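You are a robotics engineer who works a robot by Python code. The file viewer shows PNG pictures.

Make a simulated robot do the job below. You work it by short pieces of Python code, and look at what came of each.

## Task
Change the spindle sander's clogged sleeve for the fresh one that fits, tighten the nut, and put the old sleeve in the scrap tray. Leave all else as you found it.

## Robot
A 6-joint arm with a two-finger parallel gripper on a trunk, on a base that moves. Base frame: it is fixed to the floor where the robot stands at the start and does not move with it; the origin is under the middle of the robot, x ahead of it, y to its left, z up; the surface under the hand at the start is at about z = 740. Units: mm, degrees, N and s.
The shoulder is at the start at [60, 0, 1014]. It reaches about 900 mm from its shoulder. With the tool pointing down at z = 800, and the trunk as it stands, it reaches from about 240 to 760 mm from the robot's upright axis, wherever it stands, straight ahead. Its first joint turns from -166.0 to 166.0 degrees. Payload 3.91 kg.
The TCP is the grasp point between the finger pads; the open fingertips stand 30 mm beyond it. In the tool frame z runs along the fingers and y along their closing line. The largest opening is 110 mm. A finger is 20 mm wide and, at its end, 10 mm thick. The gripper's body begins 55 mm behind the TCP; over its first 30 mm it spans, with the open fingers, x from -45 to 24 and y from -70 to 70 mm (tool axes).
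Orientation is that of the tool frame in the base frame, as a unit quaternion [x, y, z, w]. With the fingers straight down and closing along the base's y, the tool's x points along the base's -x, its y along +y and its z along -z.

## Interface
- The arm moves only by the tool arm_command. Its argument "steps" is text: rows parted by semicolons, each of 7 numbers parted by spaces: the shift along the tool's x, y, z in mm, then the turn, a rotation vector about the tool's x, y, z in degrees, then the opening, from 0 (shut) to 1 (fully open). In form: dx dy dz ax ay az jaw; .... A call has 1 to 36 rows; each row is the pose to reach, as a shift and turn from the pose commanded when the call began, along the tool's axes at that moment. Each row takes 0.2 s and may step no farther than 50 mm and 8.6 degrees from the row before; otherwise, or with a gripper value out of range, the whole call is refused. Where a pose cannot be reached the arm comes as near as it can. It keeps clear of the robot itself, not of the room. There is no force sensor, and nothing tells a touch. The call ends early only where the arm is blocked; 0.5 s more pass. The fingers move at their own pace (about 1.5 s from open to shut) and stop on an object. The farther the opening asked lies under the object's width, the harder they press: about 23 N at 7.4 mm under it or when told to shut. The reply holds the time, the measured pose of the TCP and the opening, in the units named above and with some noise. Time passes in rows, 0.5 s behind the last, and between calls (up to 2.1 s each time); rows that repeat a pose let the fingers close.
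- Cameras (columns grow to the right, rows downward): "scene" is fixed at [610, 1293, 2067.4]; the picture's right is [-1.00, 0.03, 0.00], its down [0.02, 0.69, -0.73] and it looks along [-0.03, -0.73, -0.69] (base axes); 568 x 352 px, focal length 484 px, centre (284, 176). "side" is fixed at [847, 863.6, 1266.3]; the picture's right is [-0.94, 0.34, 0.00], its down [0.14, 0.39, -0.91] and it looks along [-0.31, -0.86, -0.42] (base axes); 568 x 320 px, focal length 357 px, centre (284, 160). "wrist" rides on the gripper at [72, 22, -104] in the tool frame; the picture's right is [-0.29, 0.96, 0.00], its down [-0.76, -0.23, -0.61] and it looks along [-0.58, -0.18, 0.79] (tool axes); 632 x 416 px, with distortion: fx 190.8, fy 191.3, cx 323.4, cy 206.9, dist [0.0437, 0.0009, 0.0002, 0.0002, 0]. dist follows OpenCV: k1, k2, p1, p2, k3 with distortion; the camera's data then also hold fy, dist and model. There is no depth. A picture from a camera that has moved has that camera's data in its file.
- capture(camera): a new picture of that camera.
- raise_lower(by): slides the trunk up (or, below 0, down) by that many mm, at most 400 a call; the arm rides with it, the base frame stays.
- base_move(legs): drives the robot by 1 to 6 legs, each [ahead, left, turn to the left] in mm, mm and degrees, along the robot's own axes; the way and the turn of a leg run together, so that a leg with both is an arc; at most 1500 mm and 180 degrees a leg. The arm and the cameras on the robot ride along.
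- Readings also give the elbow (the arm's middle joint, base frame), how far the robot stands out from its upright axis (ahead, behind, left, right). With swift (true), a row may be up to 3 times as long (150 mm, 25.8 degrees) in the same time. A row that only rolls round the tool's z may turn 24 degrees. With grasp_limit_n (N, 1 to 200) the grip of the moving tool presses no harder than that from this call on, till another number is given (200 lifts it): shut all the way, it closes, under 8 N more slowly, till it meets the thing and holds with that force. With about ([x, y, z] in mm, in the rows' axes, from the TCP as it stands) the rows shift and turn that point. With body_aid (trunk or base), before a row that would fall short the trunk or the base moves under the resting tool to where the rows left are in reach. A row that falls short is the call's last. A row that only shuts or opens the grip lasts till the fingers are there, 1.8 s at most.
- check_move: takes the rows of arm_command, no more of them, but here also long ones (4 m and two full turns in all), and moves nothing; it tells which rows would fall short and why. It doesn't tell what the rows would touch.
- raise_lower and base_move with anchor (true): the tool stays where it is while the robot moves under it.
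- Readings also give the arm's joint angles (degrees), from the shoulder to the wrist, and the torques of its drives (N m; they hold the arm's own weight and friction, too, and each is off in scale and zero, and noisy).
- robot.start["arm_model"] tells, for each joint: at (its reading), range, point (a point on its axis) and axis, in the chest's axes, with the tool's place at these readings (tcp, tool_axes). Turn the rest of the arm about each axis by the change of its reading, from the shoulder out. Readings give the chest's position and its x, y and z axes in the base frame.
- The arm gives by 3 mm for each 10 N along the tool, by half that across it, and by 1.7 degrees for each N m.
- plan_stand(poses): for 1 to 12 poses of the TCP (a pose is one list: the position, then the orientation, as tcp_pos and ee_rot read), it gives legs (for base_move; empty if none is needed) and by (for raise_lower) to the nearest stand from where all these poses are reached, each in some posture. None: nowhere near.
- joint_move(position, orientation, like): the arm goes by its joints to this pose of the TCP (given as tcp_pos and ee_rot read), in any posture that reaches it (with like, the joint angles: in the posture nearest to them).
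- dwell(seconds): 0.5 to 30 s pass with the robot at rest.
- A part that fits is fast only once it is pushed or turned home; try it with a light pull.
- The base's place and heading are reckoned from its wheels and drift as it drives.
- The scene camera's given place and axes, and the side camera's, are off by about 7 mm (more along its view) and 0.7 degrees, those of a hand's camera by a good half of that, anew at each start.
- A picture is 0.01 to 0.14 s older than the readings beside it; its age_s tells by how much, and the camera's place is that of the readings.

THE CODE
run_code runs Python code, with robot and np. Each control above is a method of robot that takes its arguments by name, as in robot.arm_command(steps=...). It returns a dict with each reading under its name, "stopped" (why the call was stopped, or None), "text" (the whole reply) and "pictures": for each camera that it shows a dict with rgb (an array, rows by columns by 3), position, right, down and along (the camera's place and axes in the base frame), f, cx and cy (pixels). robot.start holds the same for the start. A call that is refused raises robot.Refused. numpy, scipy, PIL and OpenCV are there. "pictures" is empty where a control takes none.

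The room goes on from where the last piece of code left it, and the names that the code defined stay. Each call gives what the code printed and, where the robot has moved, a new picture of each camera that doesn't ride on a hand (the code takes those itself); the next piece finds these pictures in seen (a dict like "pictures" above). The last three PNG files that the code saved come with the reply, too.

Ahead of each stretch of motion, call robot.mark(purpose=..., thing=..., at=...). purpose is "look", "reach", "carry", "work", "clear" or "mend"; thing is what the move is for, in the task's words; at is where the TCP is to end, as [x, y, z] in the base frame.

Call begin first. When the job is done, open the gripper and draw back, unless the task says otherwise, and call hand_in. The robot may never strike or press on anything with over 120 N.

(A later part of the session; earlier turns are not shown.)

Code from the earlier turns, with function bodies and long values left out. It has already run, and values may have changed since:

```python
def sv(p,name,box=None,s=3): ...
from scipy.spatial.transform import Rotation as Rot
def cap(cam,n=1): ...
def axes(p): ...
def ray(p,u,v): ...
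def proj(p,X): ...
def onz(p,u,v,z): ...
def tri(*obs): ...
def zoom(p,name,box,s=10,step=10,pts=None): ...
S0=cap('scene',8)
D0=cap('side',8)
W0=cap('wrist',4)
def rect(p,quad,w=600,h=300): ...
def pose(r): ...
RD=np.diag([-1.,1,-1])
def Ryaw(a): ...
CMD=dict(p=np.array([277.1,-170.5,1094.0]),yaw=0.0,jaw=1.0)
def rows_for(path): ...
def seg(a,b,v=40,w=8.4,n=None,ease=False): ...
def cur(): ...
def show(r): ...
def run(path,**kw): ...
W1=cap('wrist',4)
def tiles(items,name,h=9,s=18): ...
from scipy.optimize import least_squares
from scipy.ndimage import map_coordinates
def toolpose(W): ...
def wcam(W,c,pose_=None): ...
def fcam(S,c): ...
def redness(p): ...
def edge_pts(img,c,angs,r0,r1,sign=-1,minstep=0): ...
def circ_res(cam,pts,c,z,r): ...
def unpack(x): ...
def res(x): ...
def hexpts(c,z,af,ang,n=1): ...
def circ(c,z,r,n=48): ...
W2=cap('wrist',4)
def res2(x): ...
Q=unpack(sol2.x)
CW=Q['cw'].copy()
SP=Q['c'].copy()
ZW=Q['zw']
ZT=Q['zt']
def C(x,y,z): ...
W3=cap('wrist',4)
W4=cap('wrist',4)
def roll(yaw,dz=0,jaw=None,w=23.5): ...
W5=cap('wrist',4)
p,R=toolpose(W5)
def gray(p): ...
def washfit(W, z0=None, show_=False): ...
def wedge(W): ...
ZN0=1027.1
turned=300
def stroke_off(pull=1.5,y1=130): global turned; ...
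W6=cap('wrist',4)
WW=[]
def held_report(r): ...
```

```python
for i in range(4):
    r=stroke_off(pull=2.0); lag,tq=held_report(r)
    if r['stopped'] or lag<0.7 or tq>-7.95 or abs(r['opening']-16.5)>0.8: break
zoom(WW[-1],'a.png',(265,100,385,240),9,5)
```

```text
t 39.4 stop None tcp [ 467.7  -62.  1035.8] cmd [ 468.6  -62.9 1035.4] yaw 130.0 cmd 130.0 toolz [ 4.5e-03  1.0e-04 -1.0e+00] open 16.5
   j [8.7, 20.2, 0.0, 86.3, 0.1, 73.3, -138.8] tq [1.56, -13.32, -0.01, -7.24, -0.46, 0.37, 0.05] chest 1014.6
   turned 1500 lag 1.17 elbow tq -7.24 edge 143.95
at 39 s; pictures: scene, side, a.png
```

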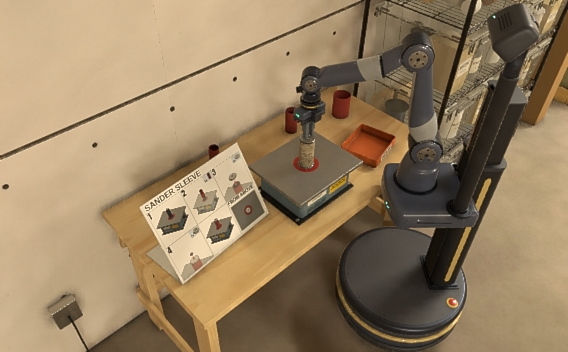

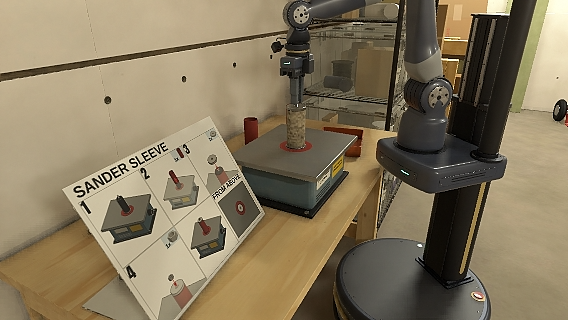

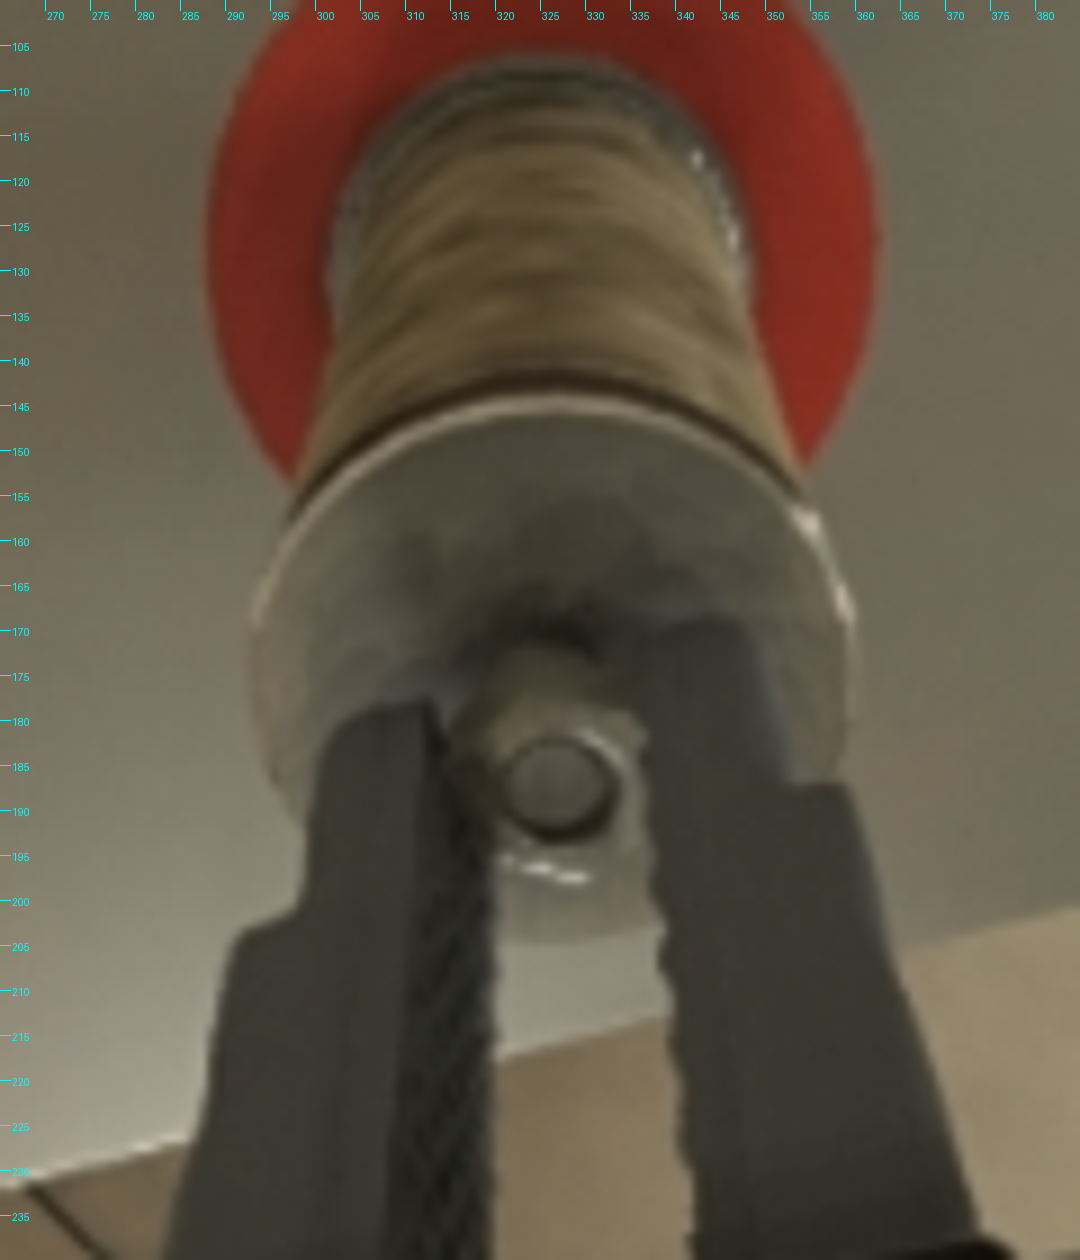

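```python
r=run(seg(cur(),(CMD['p']+[0,0,3],130,0.0),n=1)); held_report(r)
zoom(WW[-1],'a.png',(265,100,385,240),9,5)
```

```text
t 39.9 stop None tcp [ 468.9  -62.1 1039. ] cmd [ 468.6  -62.9 1038.4] yaw 130.0 cmd 130.0 toolz [ 4.5e-03  1.0e-04 -1.0e+00] open 16.5
   j [8.8, 20.1, 0.0, 86.0, 0.1, 73.7, -138.8] tq [0.53, -13.2, 0.05, -7.12, -0.41, 0.3, 0.07] chest 1014.6
   turned 1500 lag 1.09 elbow tq -7.12 edge 143.05
at 40 s; pictures: scene, side, a.png
```

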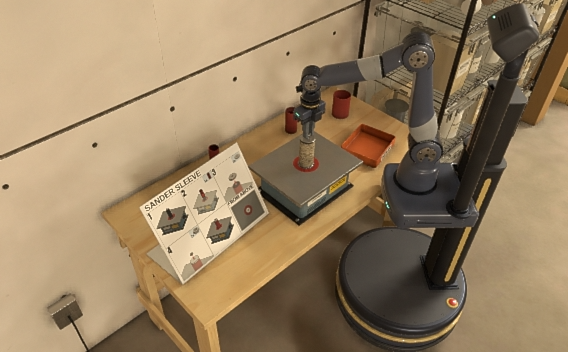

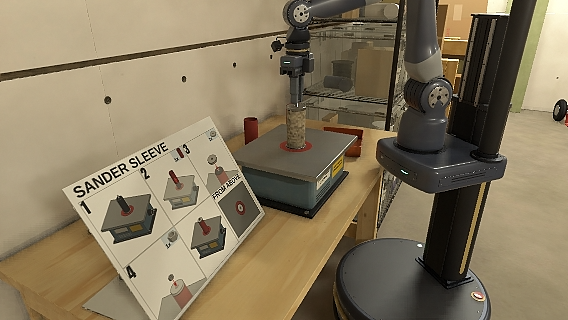

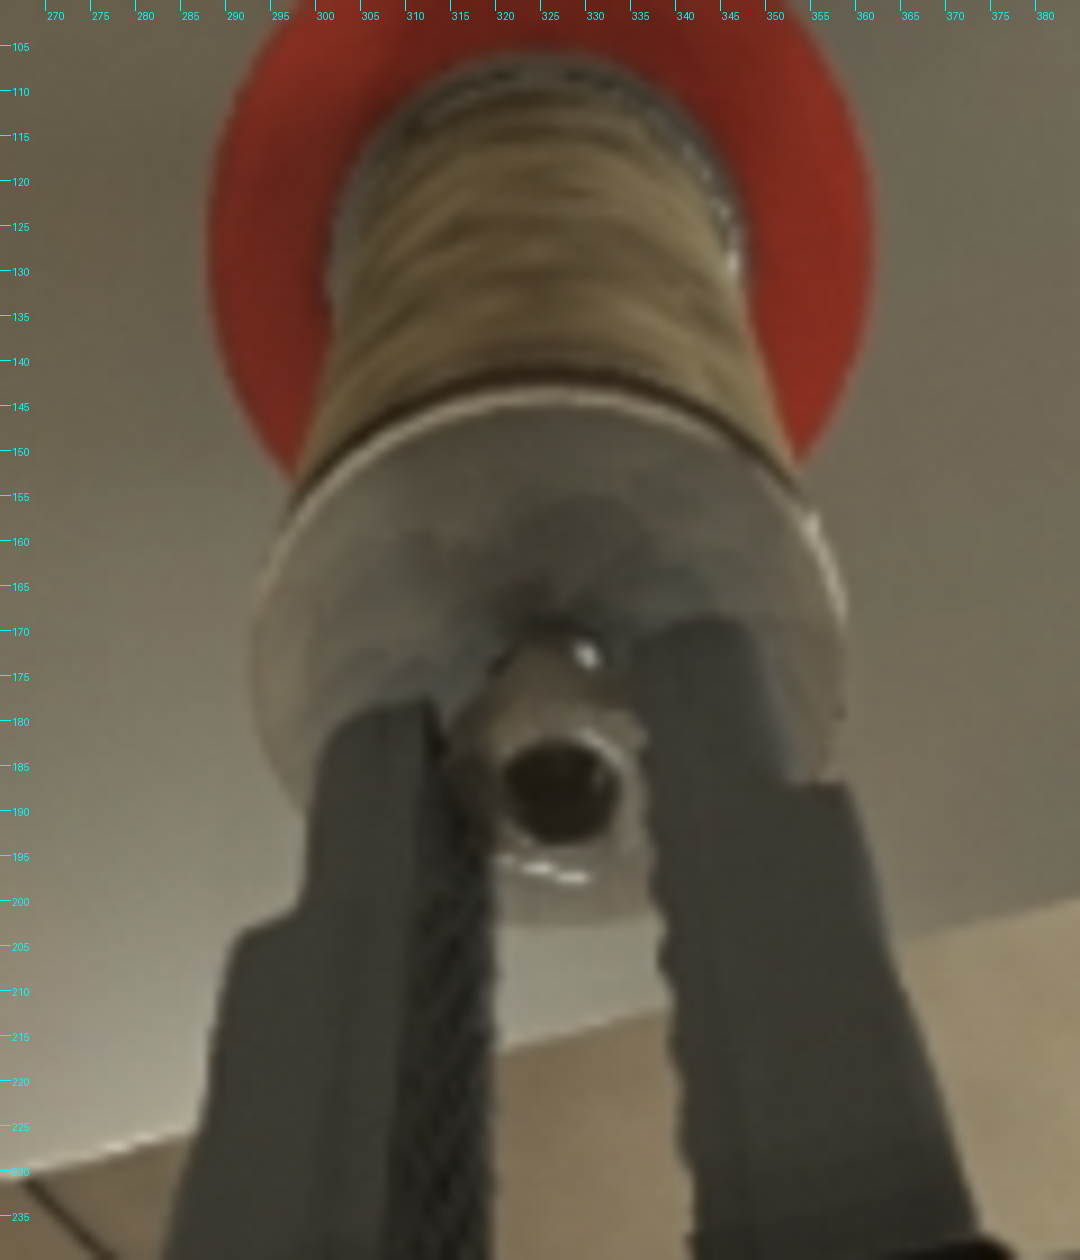

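```python
from scipy.interpolate import PchipInterpolator
def flow(wps,v=40,w=8.2,v0=14,v1=8,acc=14,rad=25):
    # rounded polyline through (pos,yaw,jaw) waypoints, starting at the present pose; speeds in mm per row
    pts=[cur()]+list(wps); A=np.array([np.r_[p,y,j] for p,y,j in pts],float)
    D=[A[0]]
    for i in range(1,len(A)-1):
        l0=np.linalg.norm(A[i,:3]-A[i-1,:3]); l1=np.linalg.norm(A[i+1,:3]-A[i,:3]); r=min(rad,l0*0.49,l1*0.49)
        a=A[i]+(A[i-1]-A[i])*r/l0; b=A[i]+(A[i+1]-A[i])*r/l1
        D+=list(np.linspace(D[-1],a,60)[1:])+[(1-t)**2*a+2*t*(1-t)*A[i]+t*t*b for t in np.linspace(0,1,30)[1:]]
    D+=list(np.linspace(D[-1],A[-1],80)[1:]); D=np.array(D)
    ds=np.linalg.norm(np.diff(D[:,:3],axis=0),axis=1); s=np.cumsum(ds)-ds/2; L=ds.sum()
    vv=np.minimum(v,np.minimum(np.sqrt(v0**2+2*acc*s),np.sqrt(v1**2+2*acc*0.6*(L-s))))
    T=np.r_[0,np.cumsum(np.maximum(ds/vv,np.abs(np.diff(D[:,3]))/w)+1e-9)]; n=int(np.ceil(T[-1]))
    X=np.array([np.interp(np.arange(1,n+1)/n*T[-1],T,D[:,k]) for k in range(5)]).T
    return [(x[:3],x[3],float(np.clip(x[4],0,1))) for x in X]
E=np.array([np.cos(Q['ta']),np.sin(Q['ta'])]); N=np.array([E[1],-E[0]])
CS,CD=Q['cs'].copy(),Q['cd'].copy()
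print('card corner',tri((fcam(S0,CS),236.5,142),(fcam(D0,CD),209.5,116)))
OFF=np.array([0.7,1.2,1.0]); SPC=np.array([468.6,-62.9])
NUT=SP+105*N+50*E; print(NUT)
robot.mark(purpose='carry',thing='nut',at=[*NUT.round(1),906])
path=flow([(np.r_[SPC,1075],130,0),(C(*NUT,1060),130,0),(C(*NUT,905.8),130,0)],v0=8,v1=4,rad=25)
print(len(path)); r=run(path)
Wn=cap('wrist',3); print(toolpose(Wn)[0].round(2))
zoom(Wn,'a.png',(285,150,365,230),12,5)
```

```text
card corner (array([ 722.8,  -32.8, 1002.2]), [0.6, 0.6])
[ 577.05487316 -105.8195362 ]
11
t 42.5 stop None tcp [ 577.  -106.5  905.4] cmd [ 576.4 -107.   904.8] yaw 130.0 cmd 130.0 toolz [ 1.8e-03 -8.0e-04 -1.0e+00] open 16.5
   j [11.7, 45.7, 0.0, 71.1, 0.0, 63.0, -141.7] tq [0.0, -19.27, 0.11, -5.81, -0.06, 0.0, 0.09] chest 1014.6
[ 577.58 -107.    907.54]
at 43 s; pictures: scene, side, a.png
```

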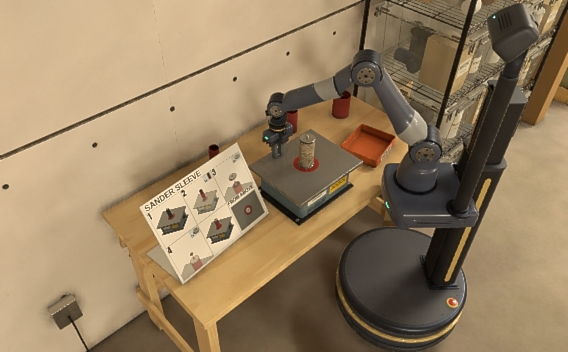

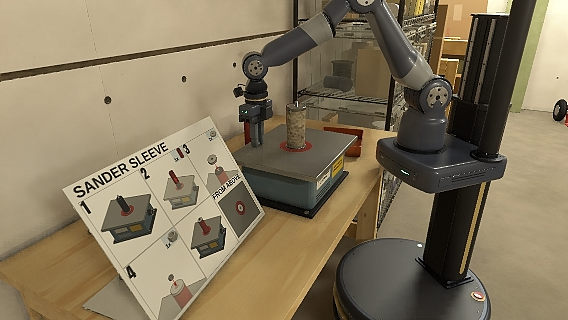

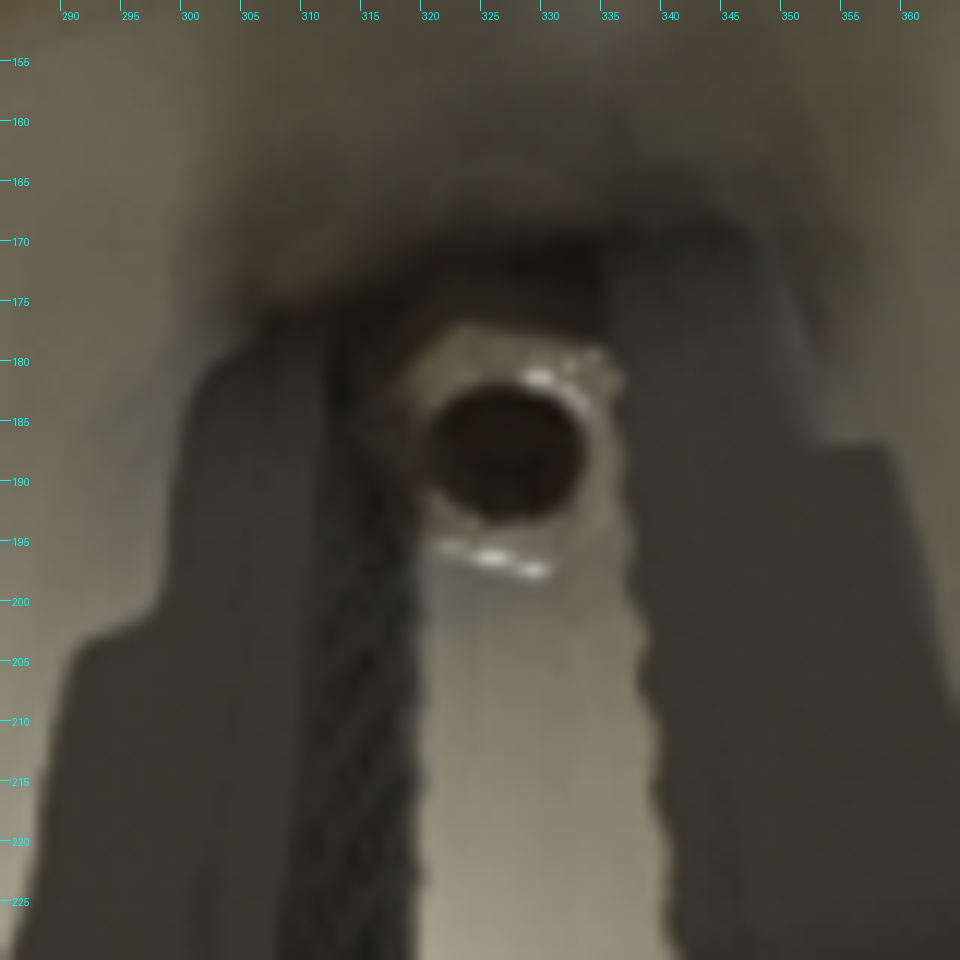

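```python
NUTC=CMD['p'].copy()
robot.mark(purpose='clear',thing='nut',at=[*NUT.round(1),960])
r=run([(NUTC,130,0.25)]+seg((NUTC,130,0.25),(NUTC+[0,0,55],130,0.35),n=3,ease=True))
Wn2=cap('wrist',3); zoom(Wn2,'b.png',(285,110,365,190),12,5,proj(wcam(Wn2,CW),hexpts(NUT,ZT+8.4,17,10,2)))
robot.mark(purpose='reach',thing='washer',at=[*SP.round(1),1022])
path=flow([(NUTC+[0,0,165],130,0.6),(np.r_[SPC,1068],130,0.66),(np.r_[SPC,1021.0],130,0.64)],v0=25,v1=5,rad=22)
print(len(path)); r=run(path)
Ww=cap('wrist',3); print(toolpose(Ww)[0].round(2))
zoom(Ww,'a.png',(255,110,405,240),8,5)
Dw=cap('side',4); zoom(Dw,'c.png',(275,85,320,125),24,5)
```

```text
t 44.0 stop None tcp [ 576.  -106.7  962.2] cmd [ 576.4 -107.   959.8] yaw 130.1 cmd 130.0 toolz [-0.0027 -0.001  -1.    ] open 38.2
   j [11.7, 41.6, 0.0, 67.8, -0.1, 70.7, -141.7] tq [-0.28, -18.57, 0.12, -7.39, -0.05, 0.07, 0.08] chest 1014.6
9
t 46.9 stop None tcp [ 467.1  -63.1 1021.9] cmd [ 468.6  -62.9 1021. ] yaw 130.1 cmd 130.0 toolz [-1.8e-03  8.0e-04 -1.0e+00] open 70.8
   j [8.8, 21.3, 0.0, 87.6, 0.1, 71.1, -138.8] tq [-0.13, -12.57, 0.01, -7.39, -0.08, -0.05, 0.09] chest 1014.6
[ 470.72  -61.23 1023.4 ]
at 47 s; pictures: scene, side, b.png, a.png, c.png
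```

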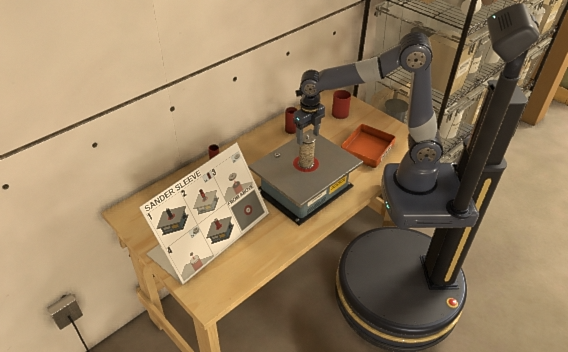

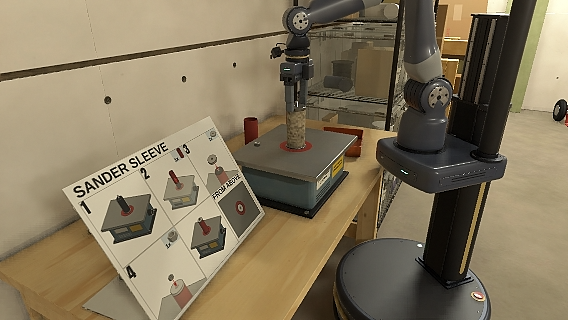

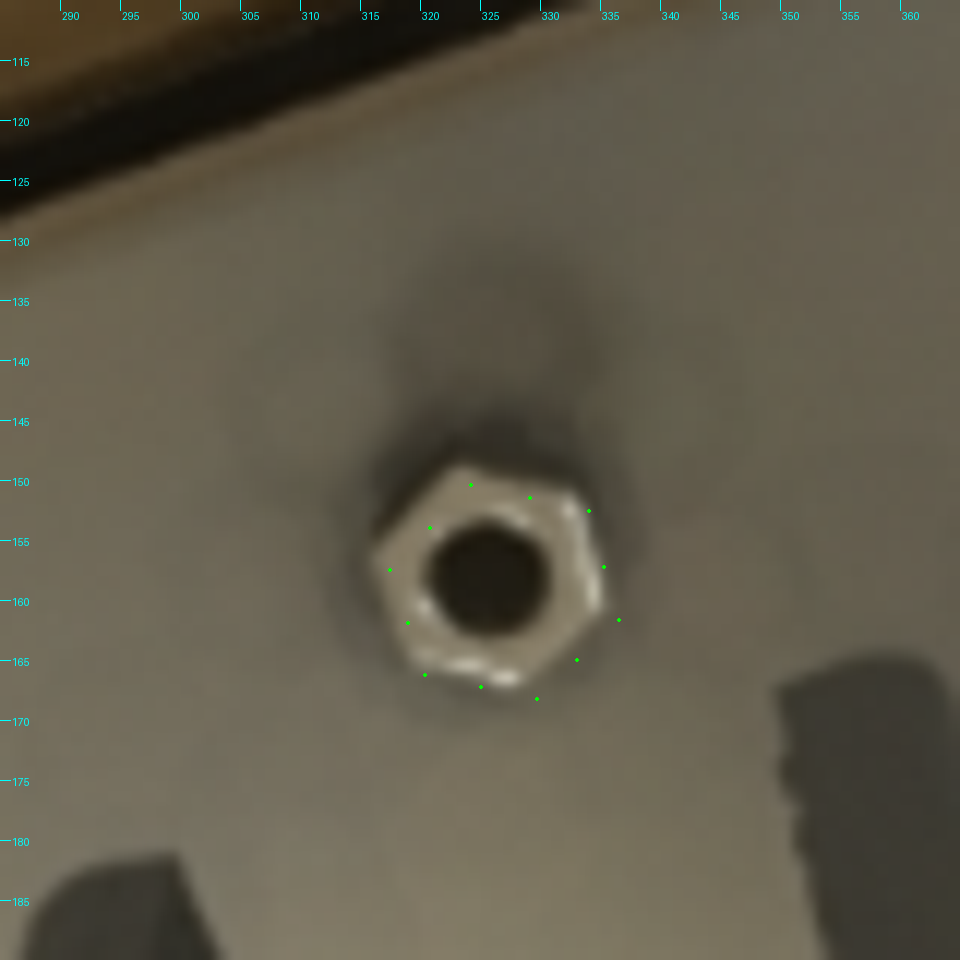

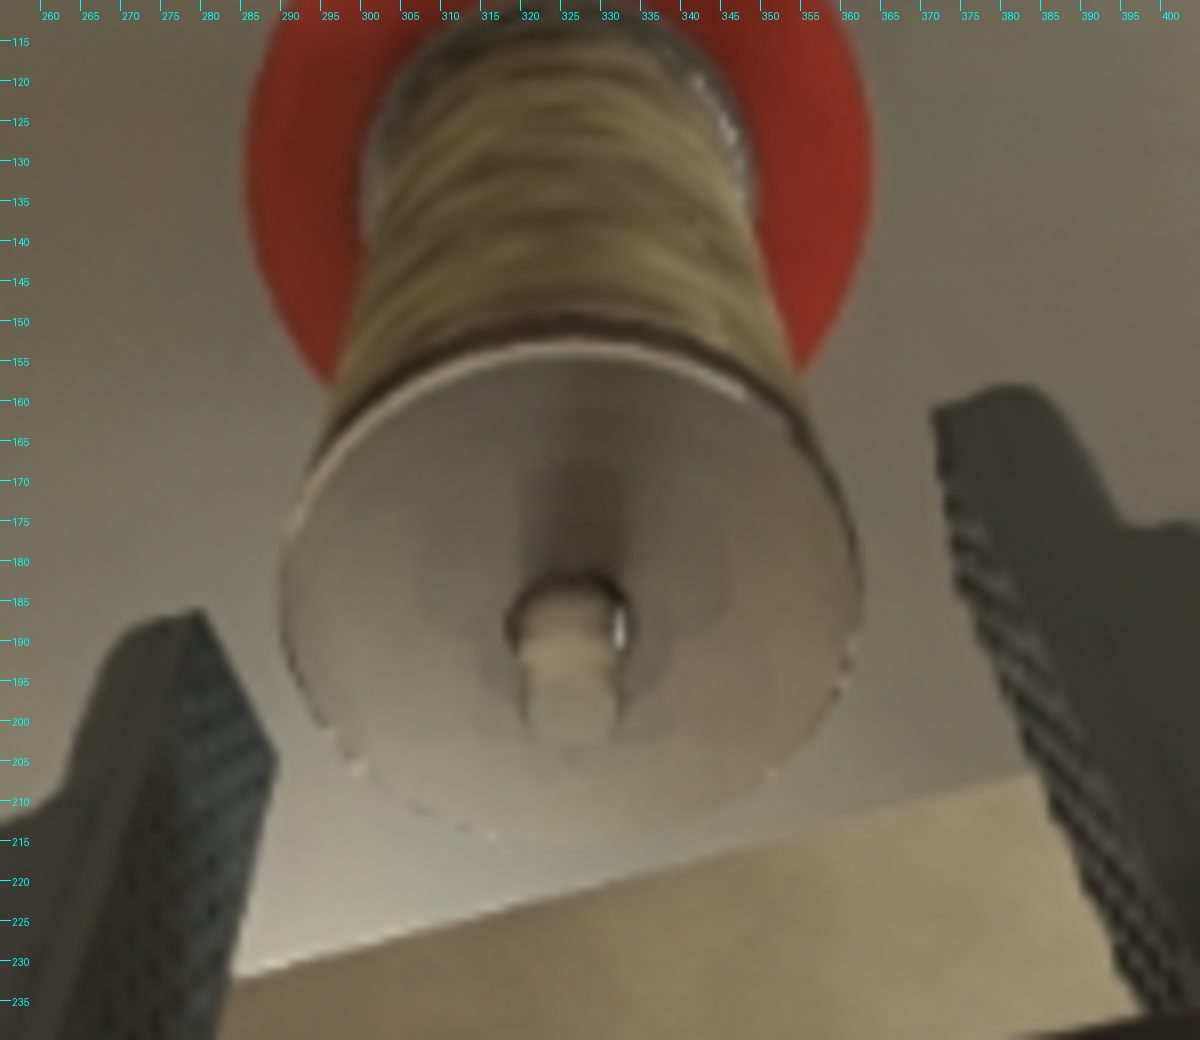

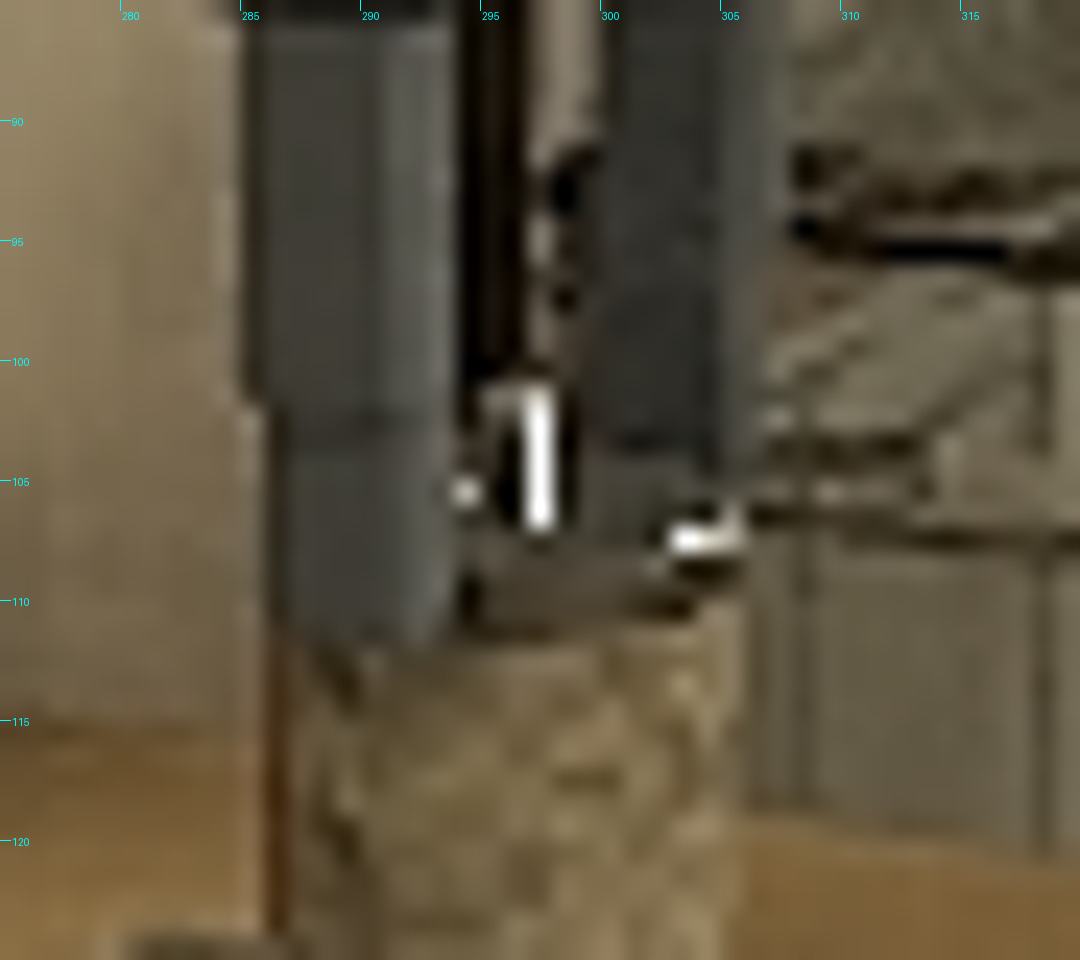

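```python
gw=CMD['p'].copy()
r=run([(gw,130,0.0)])
Ww2=cap('wrist',3); zoom(Ww2,'a.png',(255,110,405,240),8,5)
if 52<r['opening']<57:
    WSH=SP+95*N-85*E; print(WSH)
    robot.mark(purpose='carry',thing='washer',at=[*WSH.round(1),905])
    r=run(seg(cur(),(gw+[0,0,32],130,0),n=3,ease=True))
    Ww3=cap('wrist',3); zoom(Ww3,'b.png',(255,110,405,240),8,5)
    Dw=cap('side',4); zoom(Dw,'c.png',(275,80,320,125),24,5)
```

```text
t 48.1 stop None tcp [ 469.4  -62.9 1021.4] cmd [ 468.6  -62.9 1021. ] yaw 130.1 cmd 130.0 toolz [-0.0027 -0.001  -1.    ] open 55.3
   j [8.7, 21.5, 0.0, 87.4, 0.0, 71.3, -138.7] tq [0.28, -13.84, 0.16, -7.4, -0.03, 0.0, -0.01] chest 1014.6
[ 470.16565117 -188.88393425]
t 49.1 stop None tcp [ 468.7  -62.1 1054.7] cmd [ 468.6  -62.9 1053. ] yaw 130.1 cmd 130.0 toolz [-0.0027 -0.001  -1.    ] open 55.3
   j [8.7, 19.6, 0.0, 83.9, 0.0, 76.7, -138.7] tq [0.12, -13.13, -0.07, -8.26, -0.03, 0.02, -0.01] chest 1014.6
at 49 s; pictures: scene, side, a.png, b.png, c.png
```

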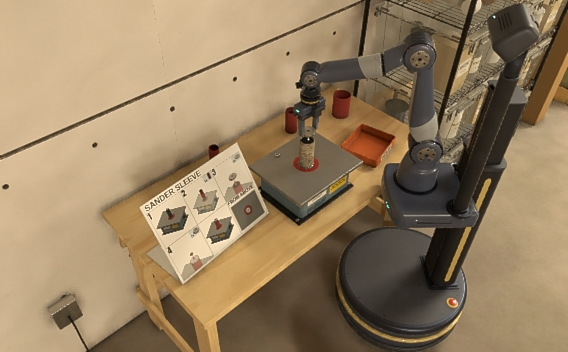

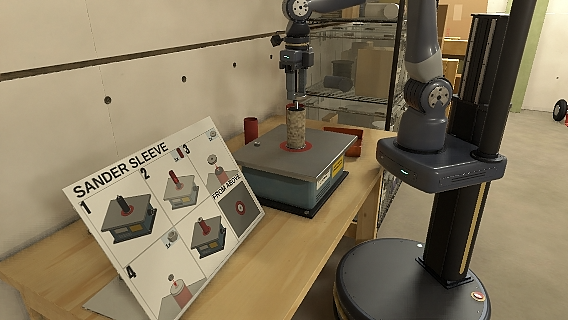

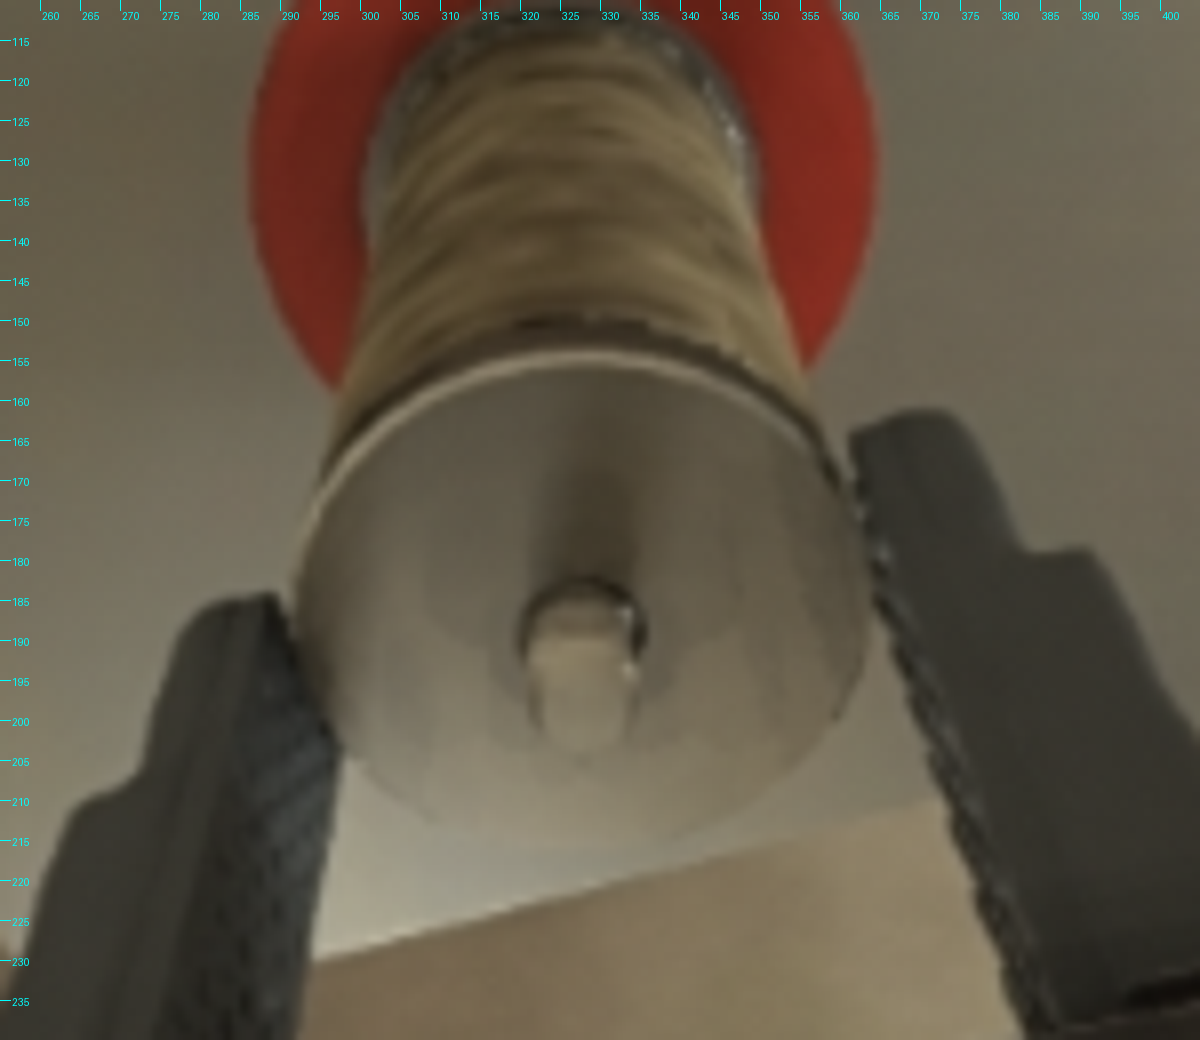

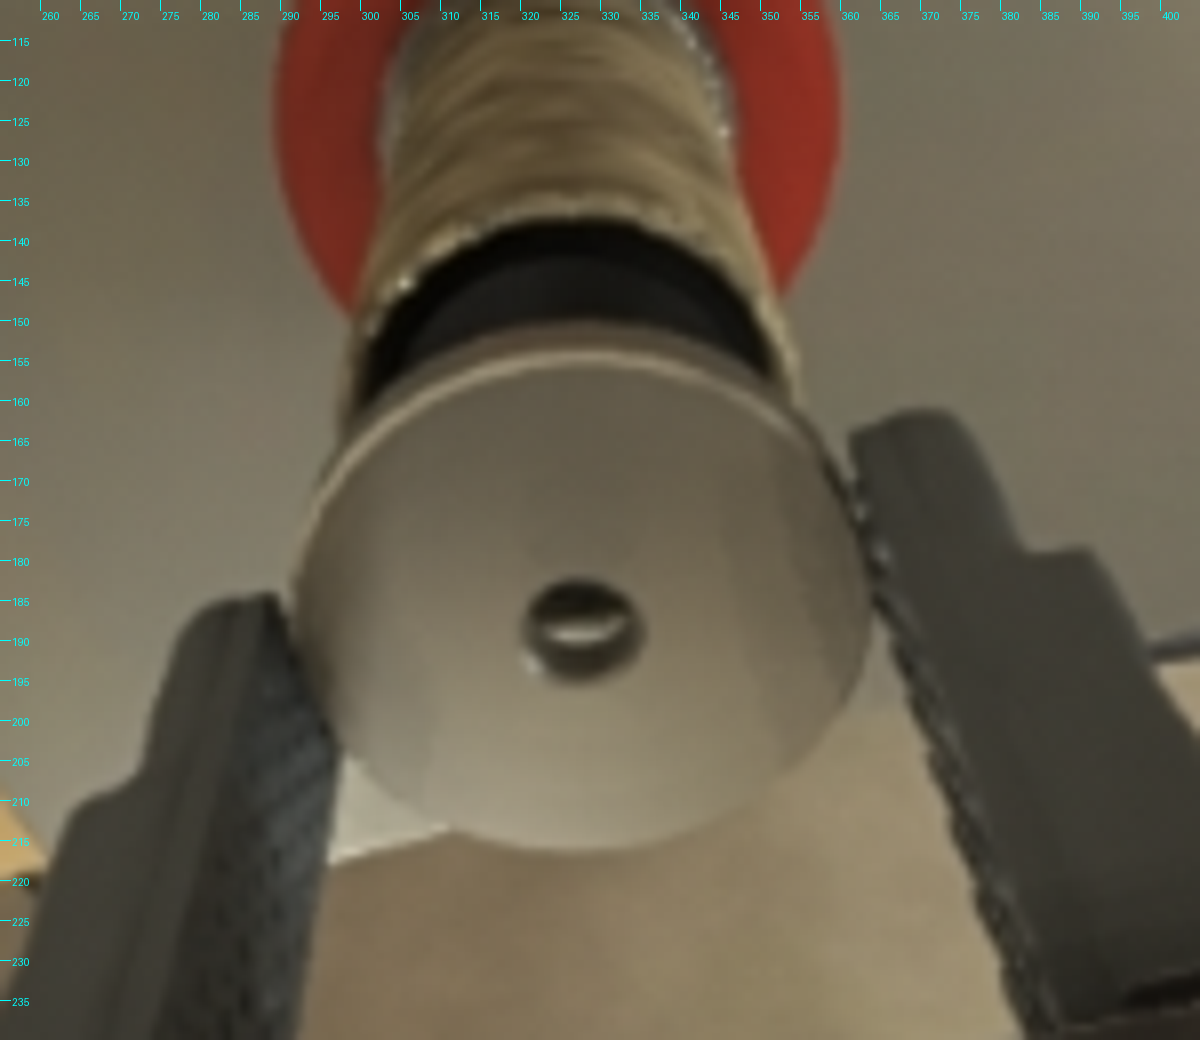

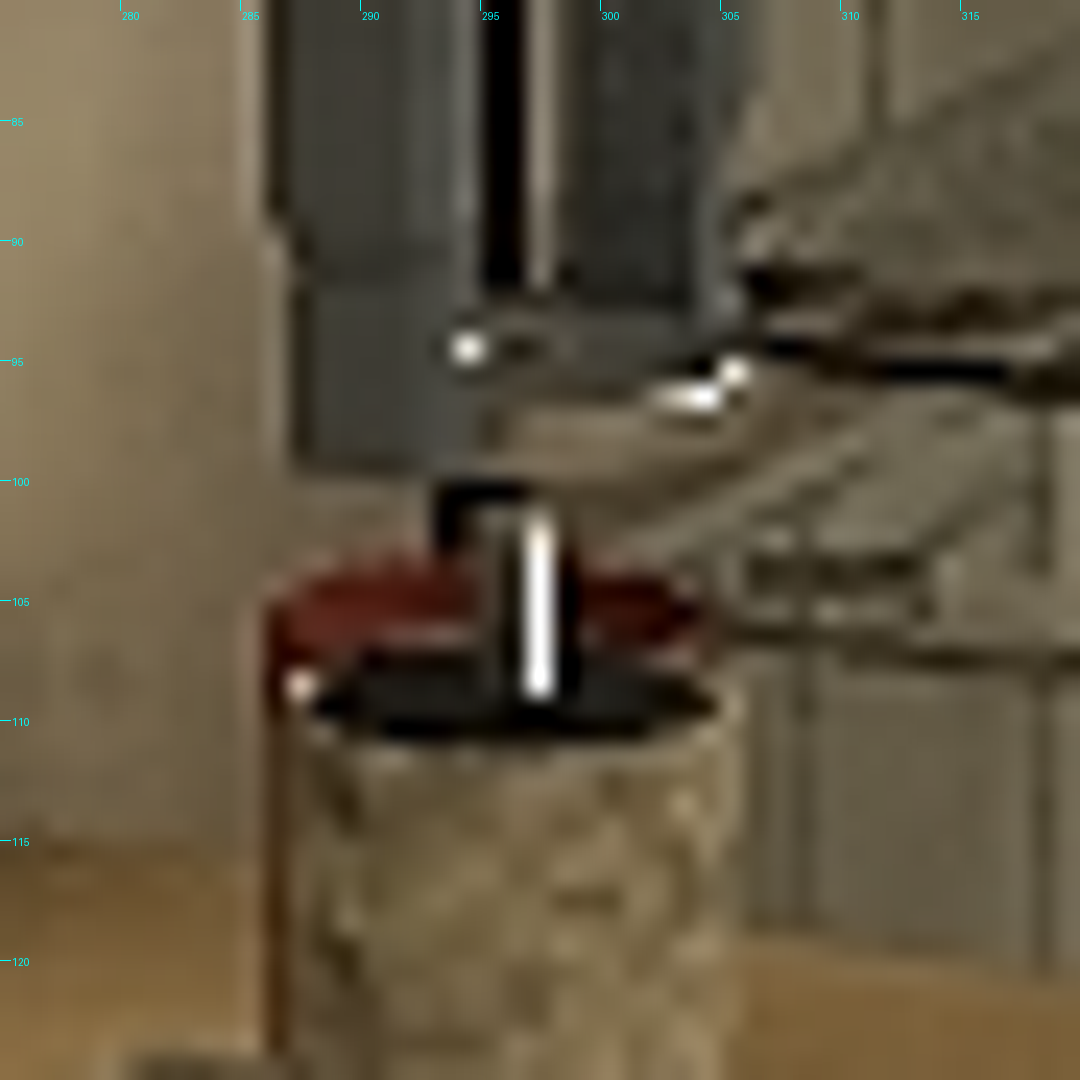

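```python
OFF=np.array([0.4,1.0,1.4])
WC=np.r_[C(*WSH,0)[:2],905.0]
path=flow([(np.r_[WC[:2],1058],130,0),(WC,130,0)],v0=14,v1=4,rad=35)
print(len(path)); r=run(path)
Ww4=cap('wrist',3); zoom(Ww4,'a.png',(255,110,405,240),8,5)
# tray and fresh sleeve from the calibrated pictures
cs=fcam(S0,CS); cd=fcam(D0,CD); c0=wcam(W0,CW); c1=wcam(W1,CW); c2=wcam(W2,CW)
for nm,o in dict(A=[(cs,341.2,146.2),(c0,281.8,136.6),(c1,247.8,181)],B=[(cs,362,123.8),(c0,176.5,101.5),(c1,205,225)],Cc=[(cs,395.3,136.7),(c1,136.5,187)],Dd=[(cs,376,161),(c0,301,33),(c1,172,132)]).items(): print(nm,tri(*o))
print('fresh top',tri((cs,291.6,110),(cd,250.7,119)),onz(cs,291.6,110,854.5),onz(cd,250.7,119,854.5))
```

```text
10
t 51.4 stop None tcp [ 469.9 -189.2  906.6] cmd [ 469.8 -189.9  905. ] yaw 130.0 cmd 130.0 toolz [-0.0028  0.0035 -1.    ] open 55.6
   j [24.9, 36.3, 0.0, 87.9, 0.0, 56.0, -154.9] tq [0.07, -16.82, 0.17, -6.2, -0.01, -0.13, -0.02] chest 1014.6
A (array([ 304.1, -269.8,  776.9]), [6.6, 3.8, 9.6])
B (array([ 189.7, -437.4,  774.8]), [1.7, 0.6, 1.7])
Cc (array([  62.3, -331.4,  784.5]), [1.2, 1.2])
Dd (array([ 168.8, -176.4,  782.3]), [2.8, 2.7, 0.2])
fresh top (array([ 508.1, -440.5,  850.9]), [0.6, 0.6]) [ 508.82962308 -436.02445156  854.5       ] [ 510.66173814 -428.42392318  854.5       ]
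at 51 s; pictures: scene, side, a.png
```

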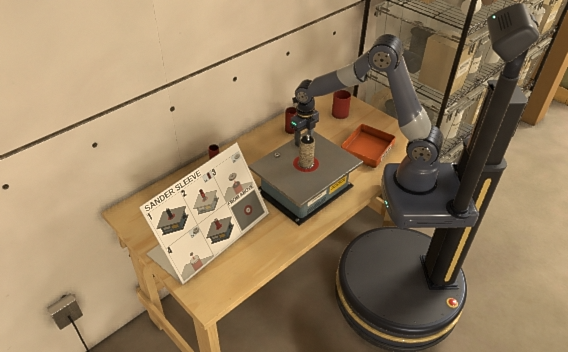

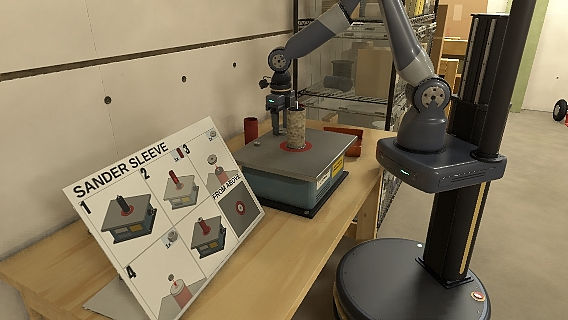

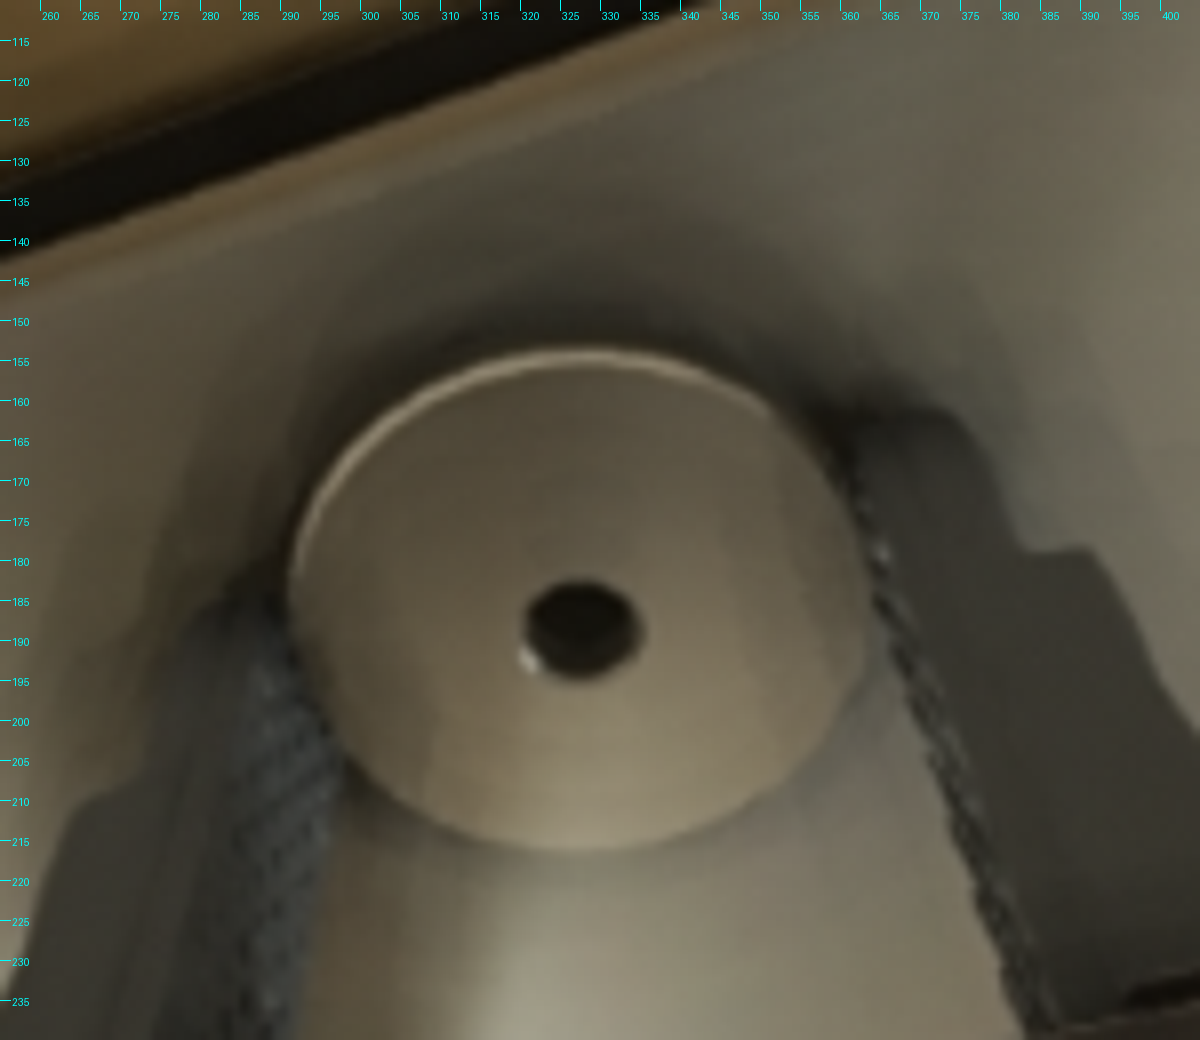

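```python
robot.mark(purpose='reach',thing='clogged sleeve',at=[*SP.round(1),975])
SPC=np.array([469.2,-62.4]); YS=80
r=run([(WC,130,0.64)])
Ww5=cap('wrist',3)
path=flow([(WC+[0,0,155],125,0.68),(np.r_[SPC,1064],YS,0.72),(np.r_[SPC,973.6],YS,0.66)],v0=14,v1=6,rad=22)
print(len(path)); r=run(path)
Ws=cap('wrist',4); print(toolpose(Ws)[0].round(2))
def cmdcam(W,p=None,yaw=None):
    return wcam(W,CW,((CMD['p'] if p is None else p)+OFF,Ryaw(CMD['yaw'] if yaw is None else yaw)))
Ws['cmd']=cur()
zoom(Ws,'a.png',(245,90,415,280),7,5,proj(cmdcam(Ws),np.vstack([circ(SP,988.4,26.8),circ(SP,ZT+.5,48.87)])))
zoom(Ww5,'b.png',(255,110,405,240),6,5)
```

```text
t 52.2 stop None tcp [ 470.  -190.1  906.1] cmd [ 469.8 -189.9  905. ] yaw 130.0 cmd 130.0 toolz [-0.0028  0.0035 -1.    ] open 70.3
   j [24.9, 36.3, 0.0, 88.0, 0.0, 55.9, -154.9] tq [0.12, -16.4, 0.09, -5.84, -0.09, 0.0, 0.05] chest 1014.6
14
t 55.6 stop None tcp [469.8 -62.1 974.4] cmd [469.2 -62.4 973.6] yaw 79.9 cmd 80.0 toolz [-0.0015 -0.0013 -1.    ] open 72.7
   j [8.5, 24.9, 0.0, 91.7, -0.2, 63.4, -88.4] tq [0.32, -13.65, 0.04, -6.68, -0.06, 0.03, 0.0] chest 1014.6
[470.39 -60.37 974.35]
at 56 s; pictures: scene, side, a.png, b.png
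```

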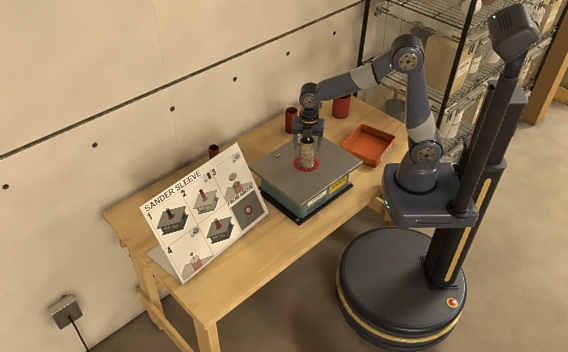

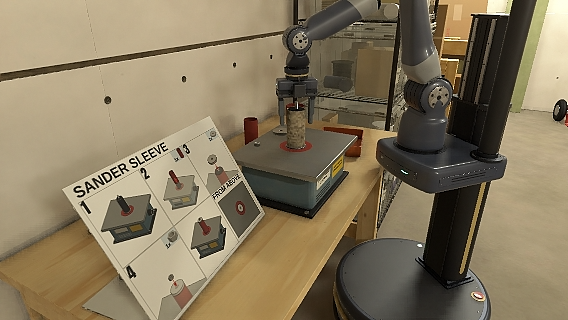

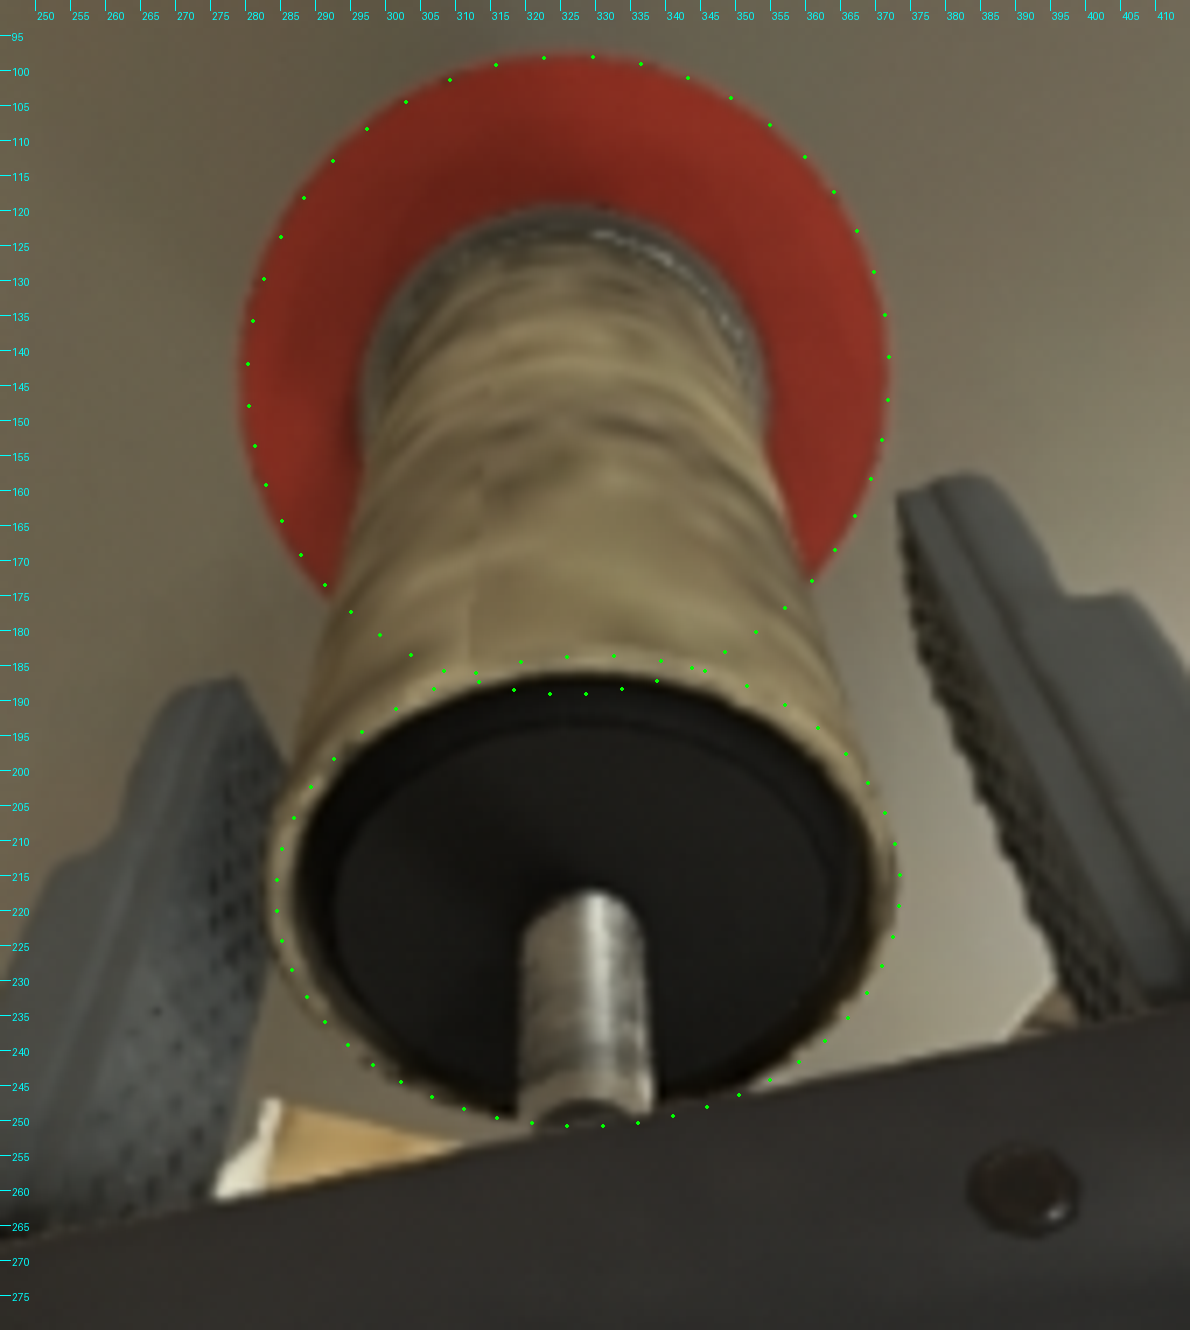

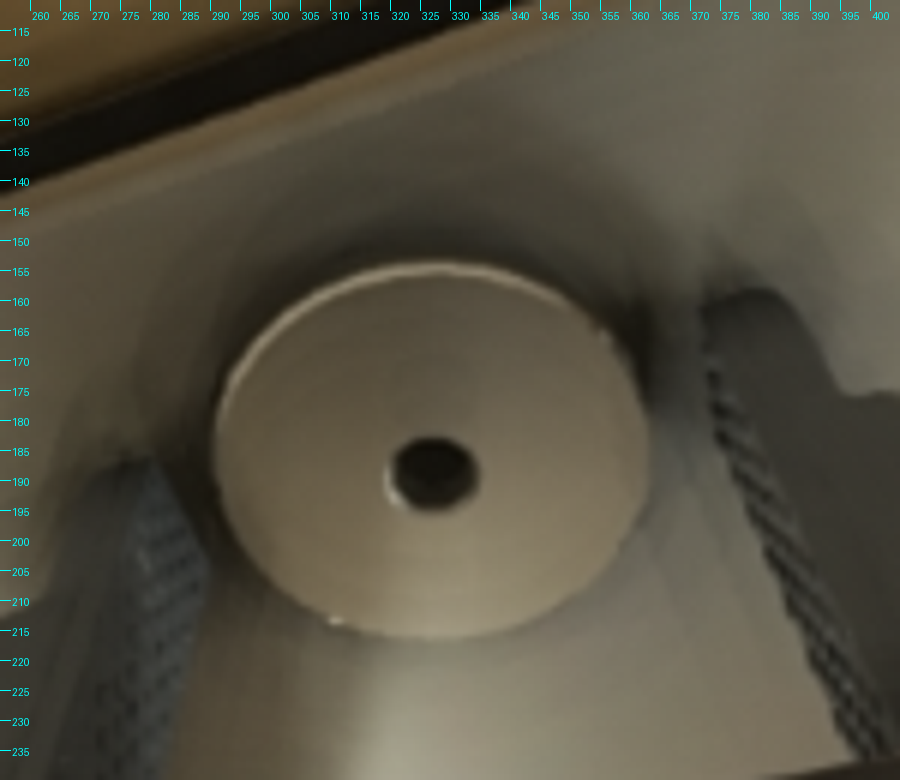

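```python
gs=CMD['p'].copy()
r=run([(gs,YS,0.0)])
Ws2=cap('wrist',3); zoom(Ws2,'a.png',(245,90,415,280),5,10)
robot.mark(purpose='work',thing='clogged sleeve',at=[*SP.round(1),1130])
r=run(flow([(gs+[0,0,156],YS,0)],v=24,v0=5,v1=14,acc=5))
Ws3=cap('wrist',4); Ws3['cmd']=cur(); zoom(Ws3,'b.png',(245,70,415,280),6,10)
Dw=cap('side',4); zoom(Dw,'c.png',(260,30,340,160),9,10)
```

```text
t 56.7 stop None tcp [469.6 -61.7 975.3] cmd [469.2 -62.4 973.6] yaw 79.9 cmd 80.0 toolz [-0.0031 -0.0026 -1.    ] open 53.4
   j [8.5, 25.0, 0.0, 91.4, -0.3, 63.7, -88.3] tq [-0.48, -12.67, 0.05, -6.36, 0.03, -0.2, 0.07] chest 1014.6
t 58.9 stop None tcp [ 470.1  -62.4 1128.9] cmd [ 469.2  -62.4 1129.6] yaw 79.9 cmd 80.0 toolz [-0.0018 -0.0041 -1.    ] open 53.4
   j [8.6, 17.1, 0.0, 73.8, -0.2, 89.2, -88.5] tq [0.54, -12.45, -0.2, -7.77, -0.04, 0.07, 0.02] chest 1014.6
at 59 s; pictures: scene, side, a.png, b.png, c.png
```

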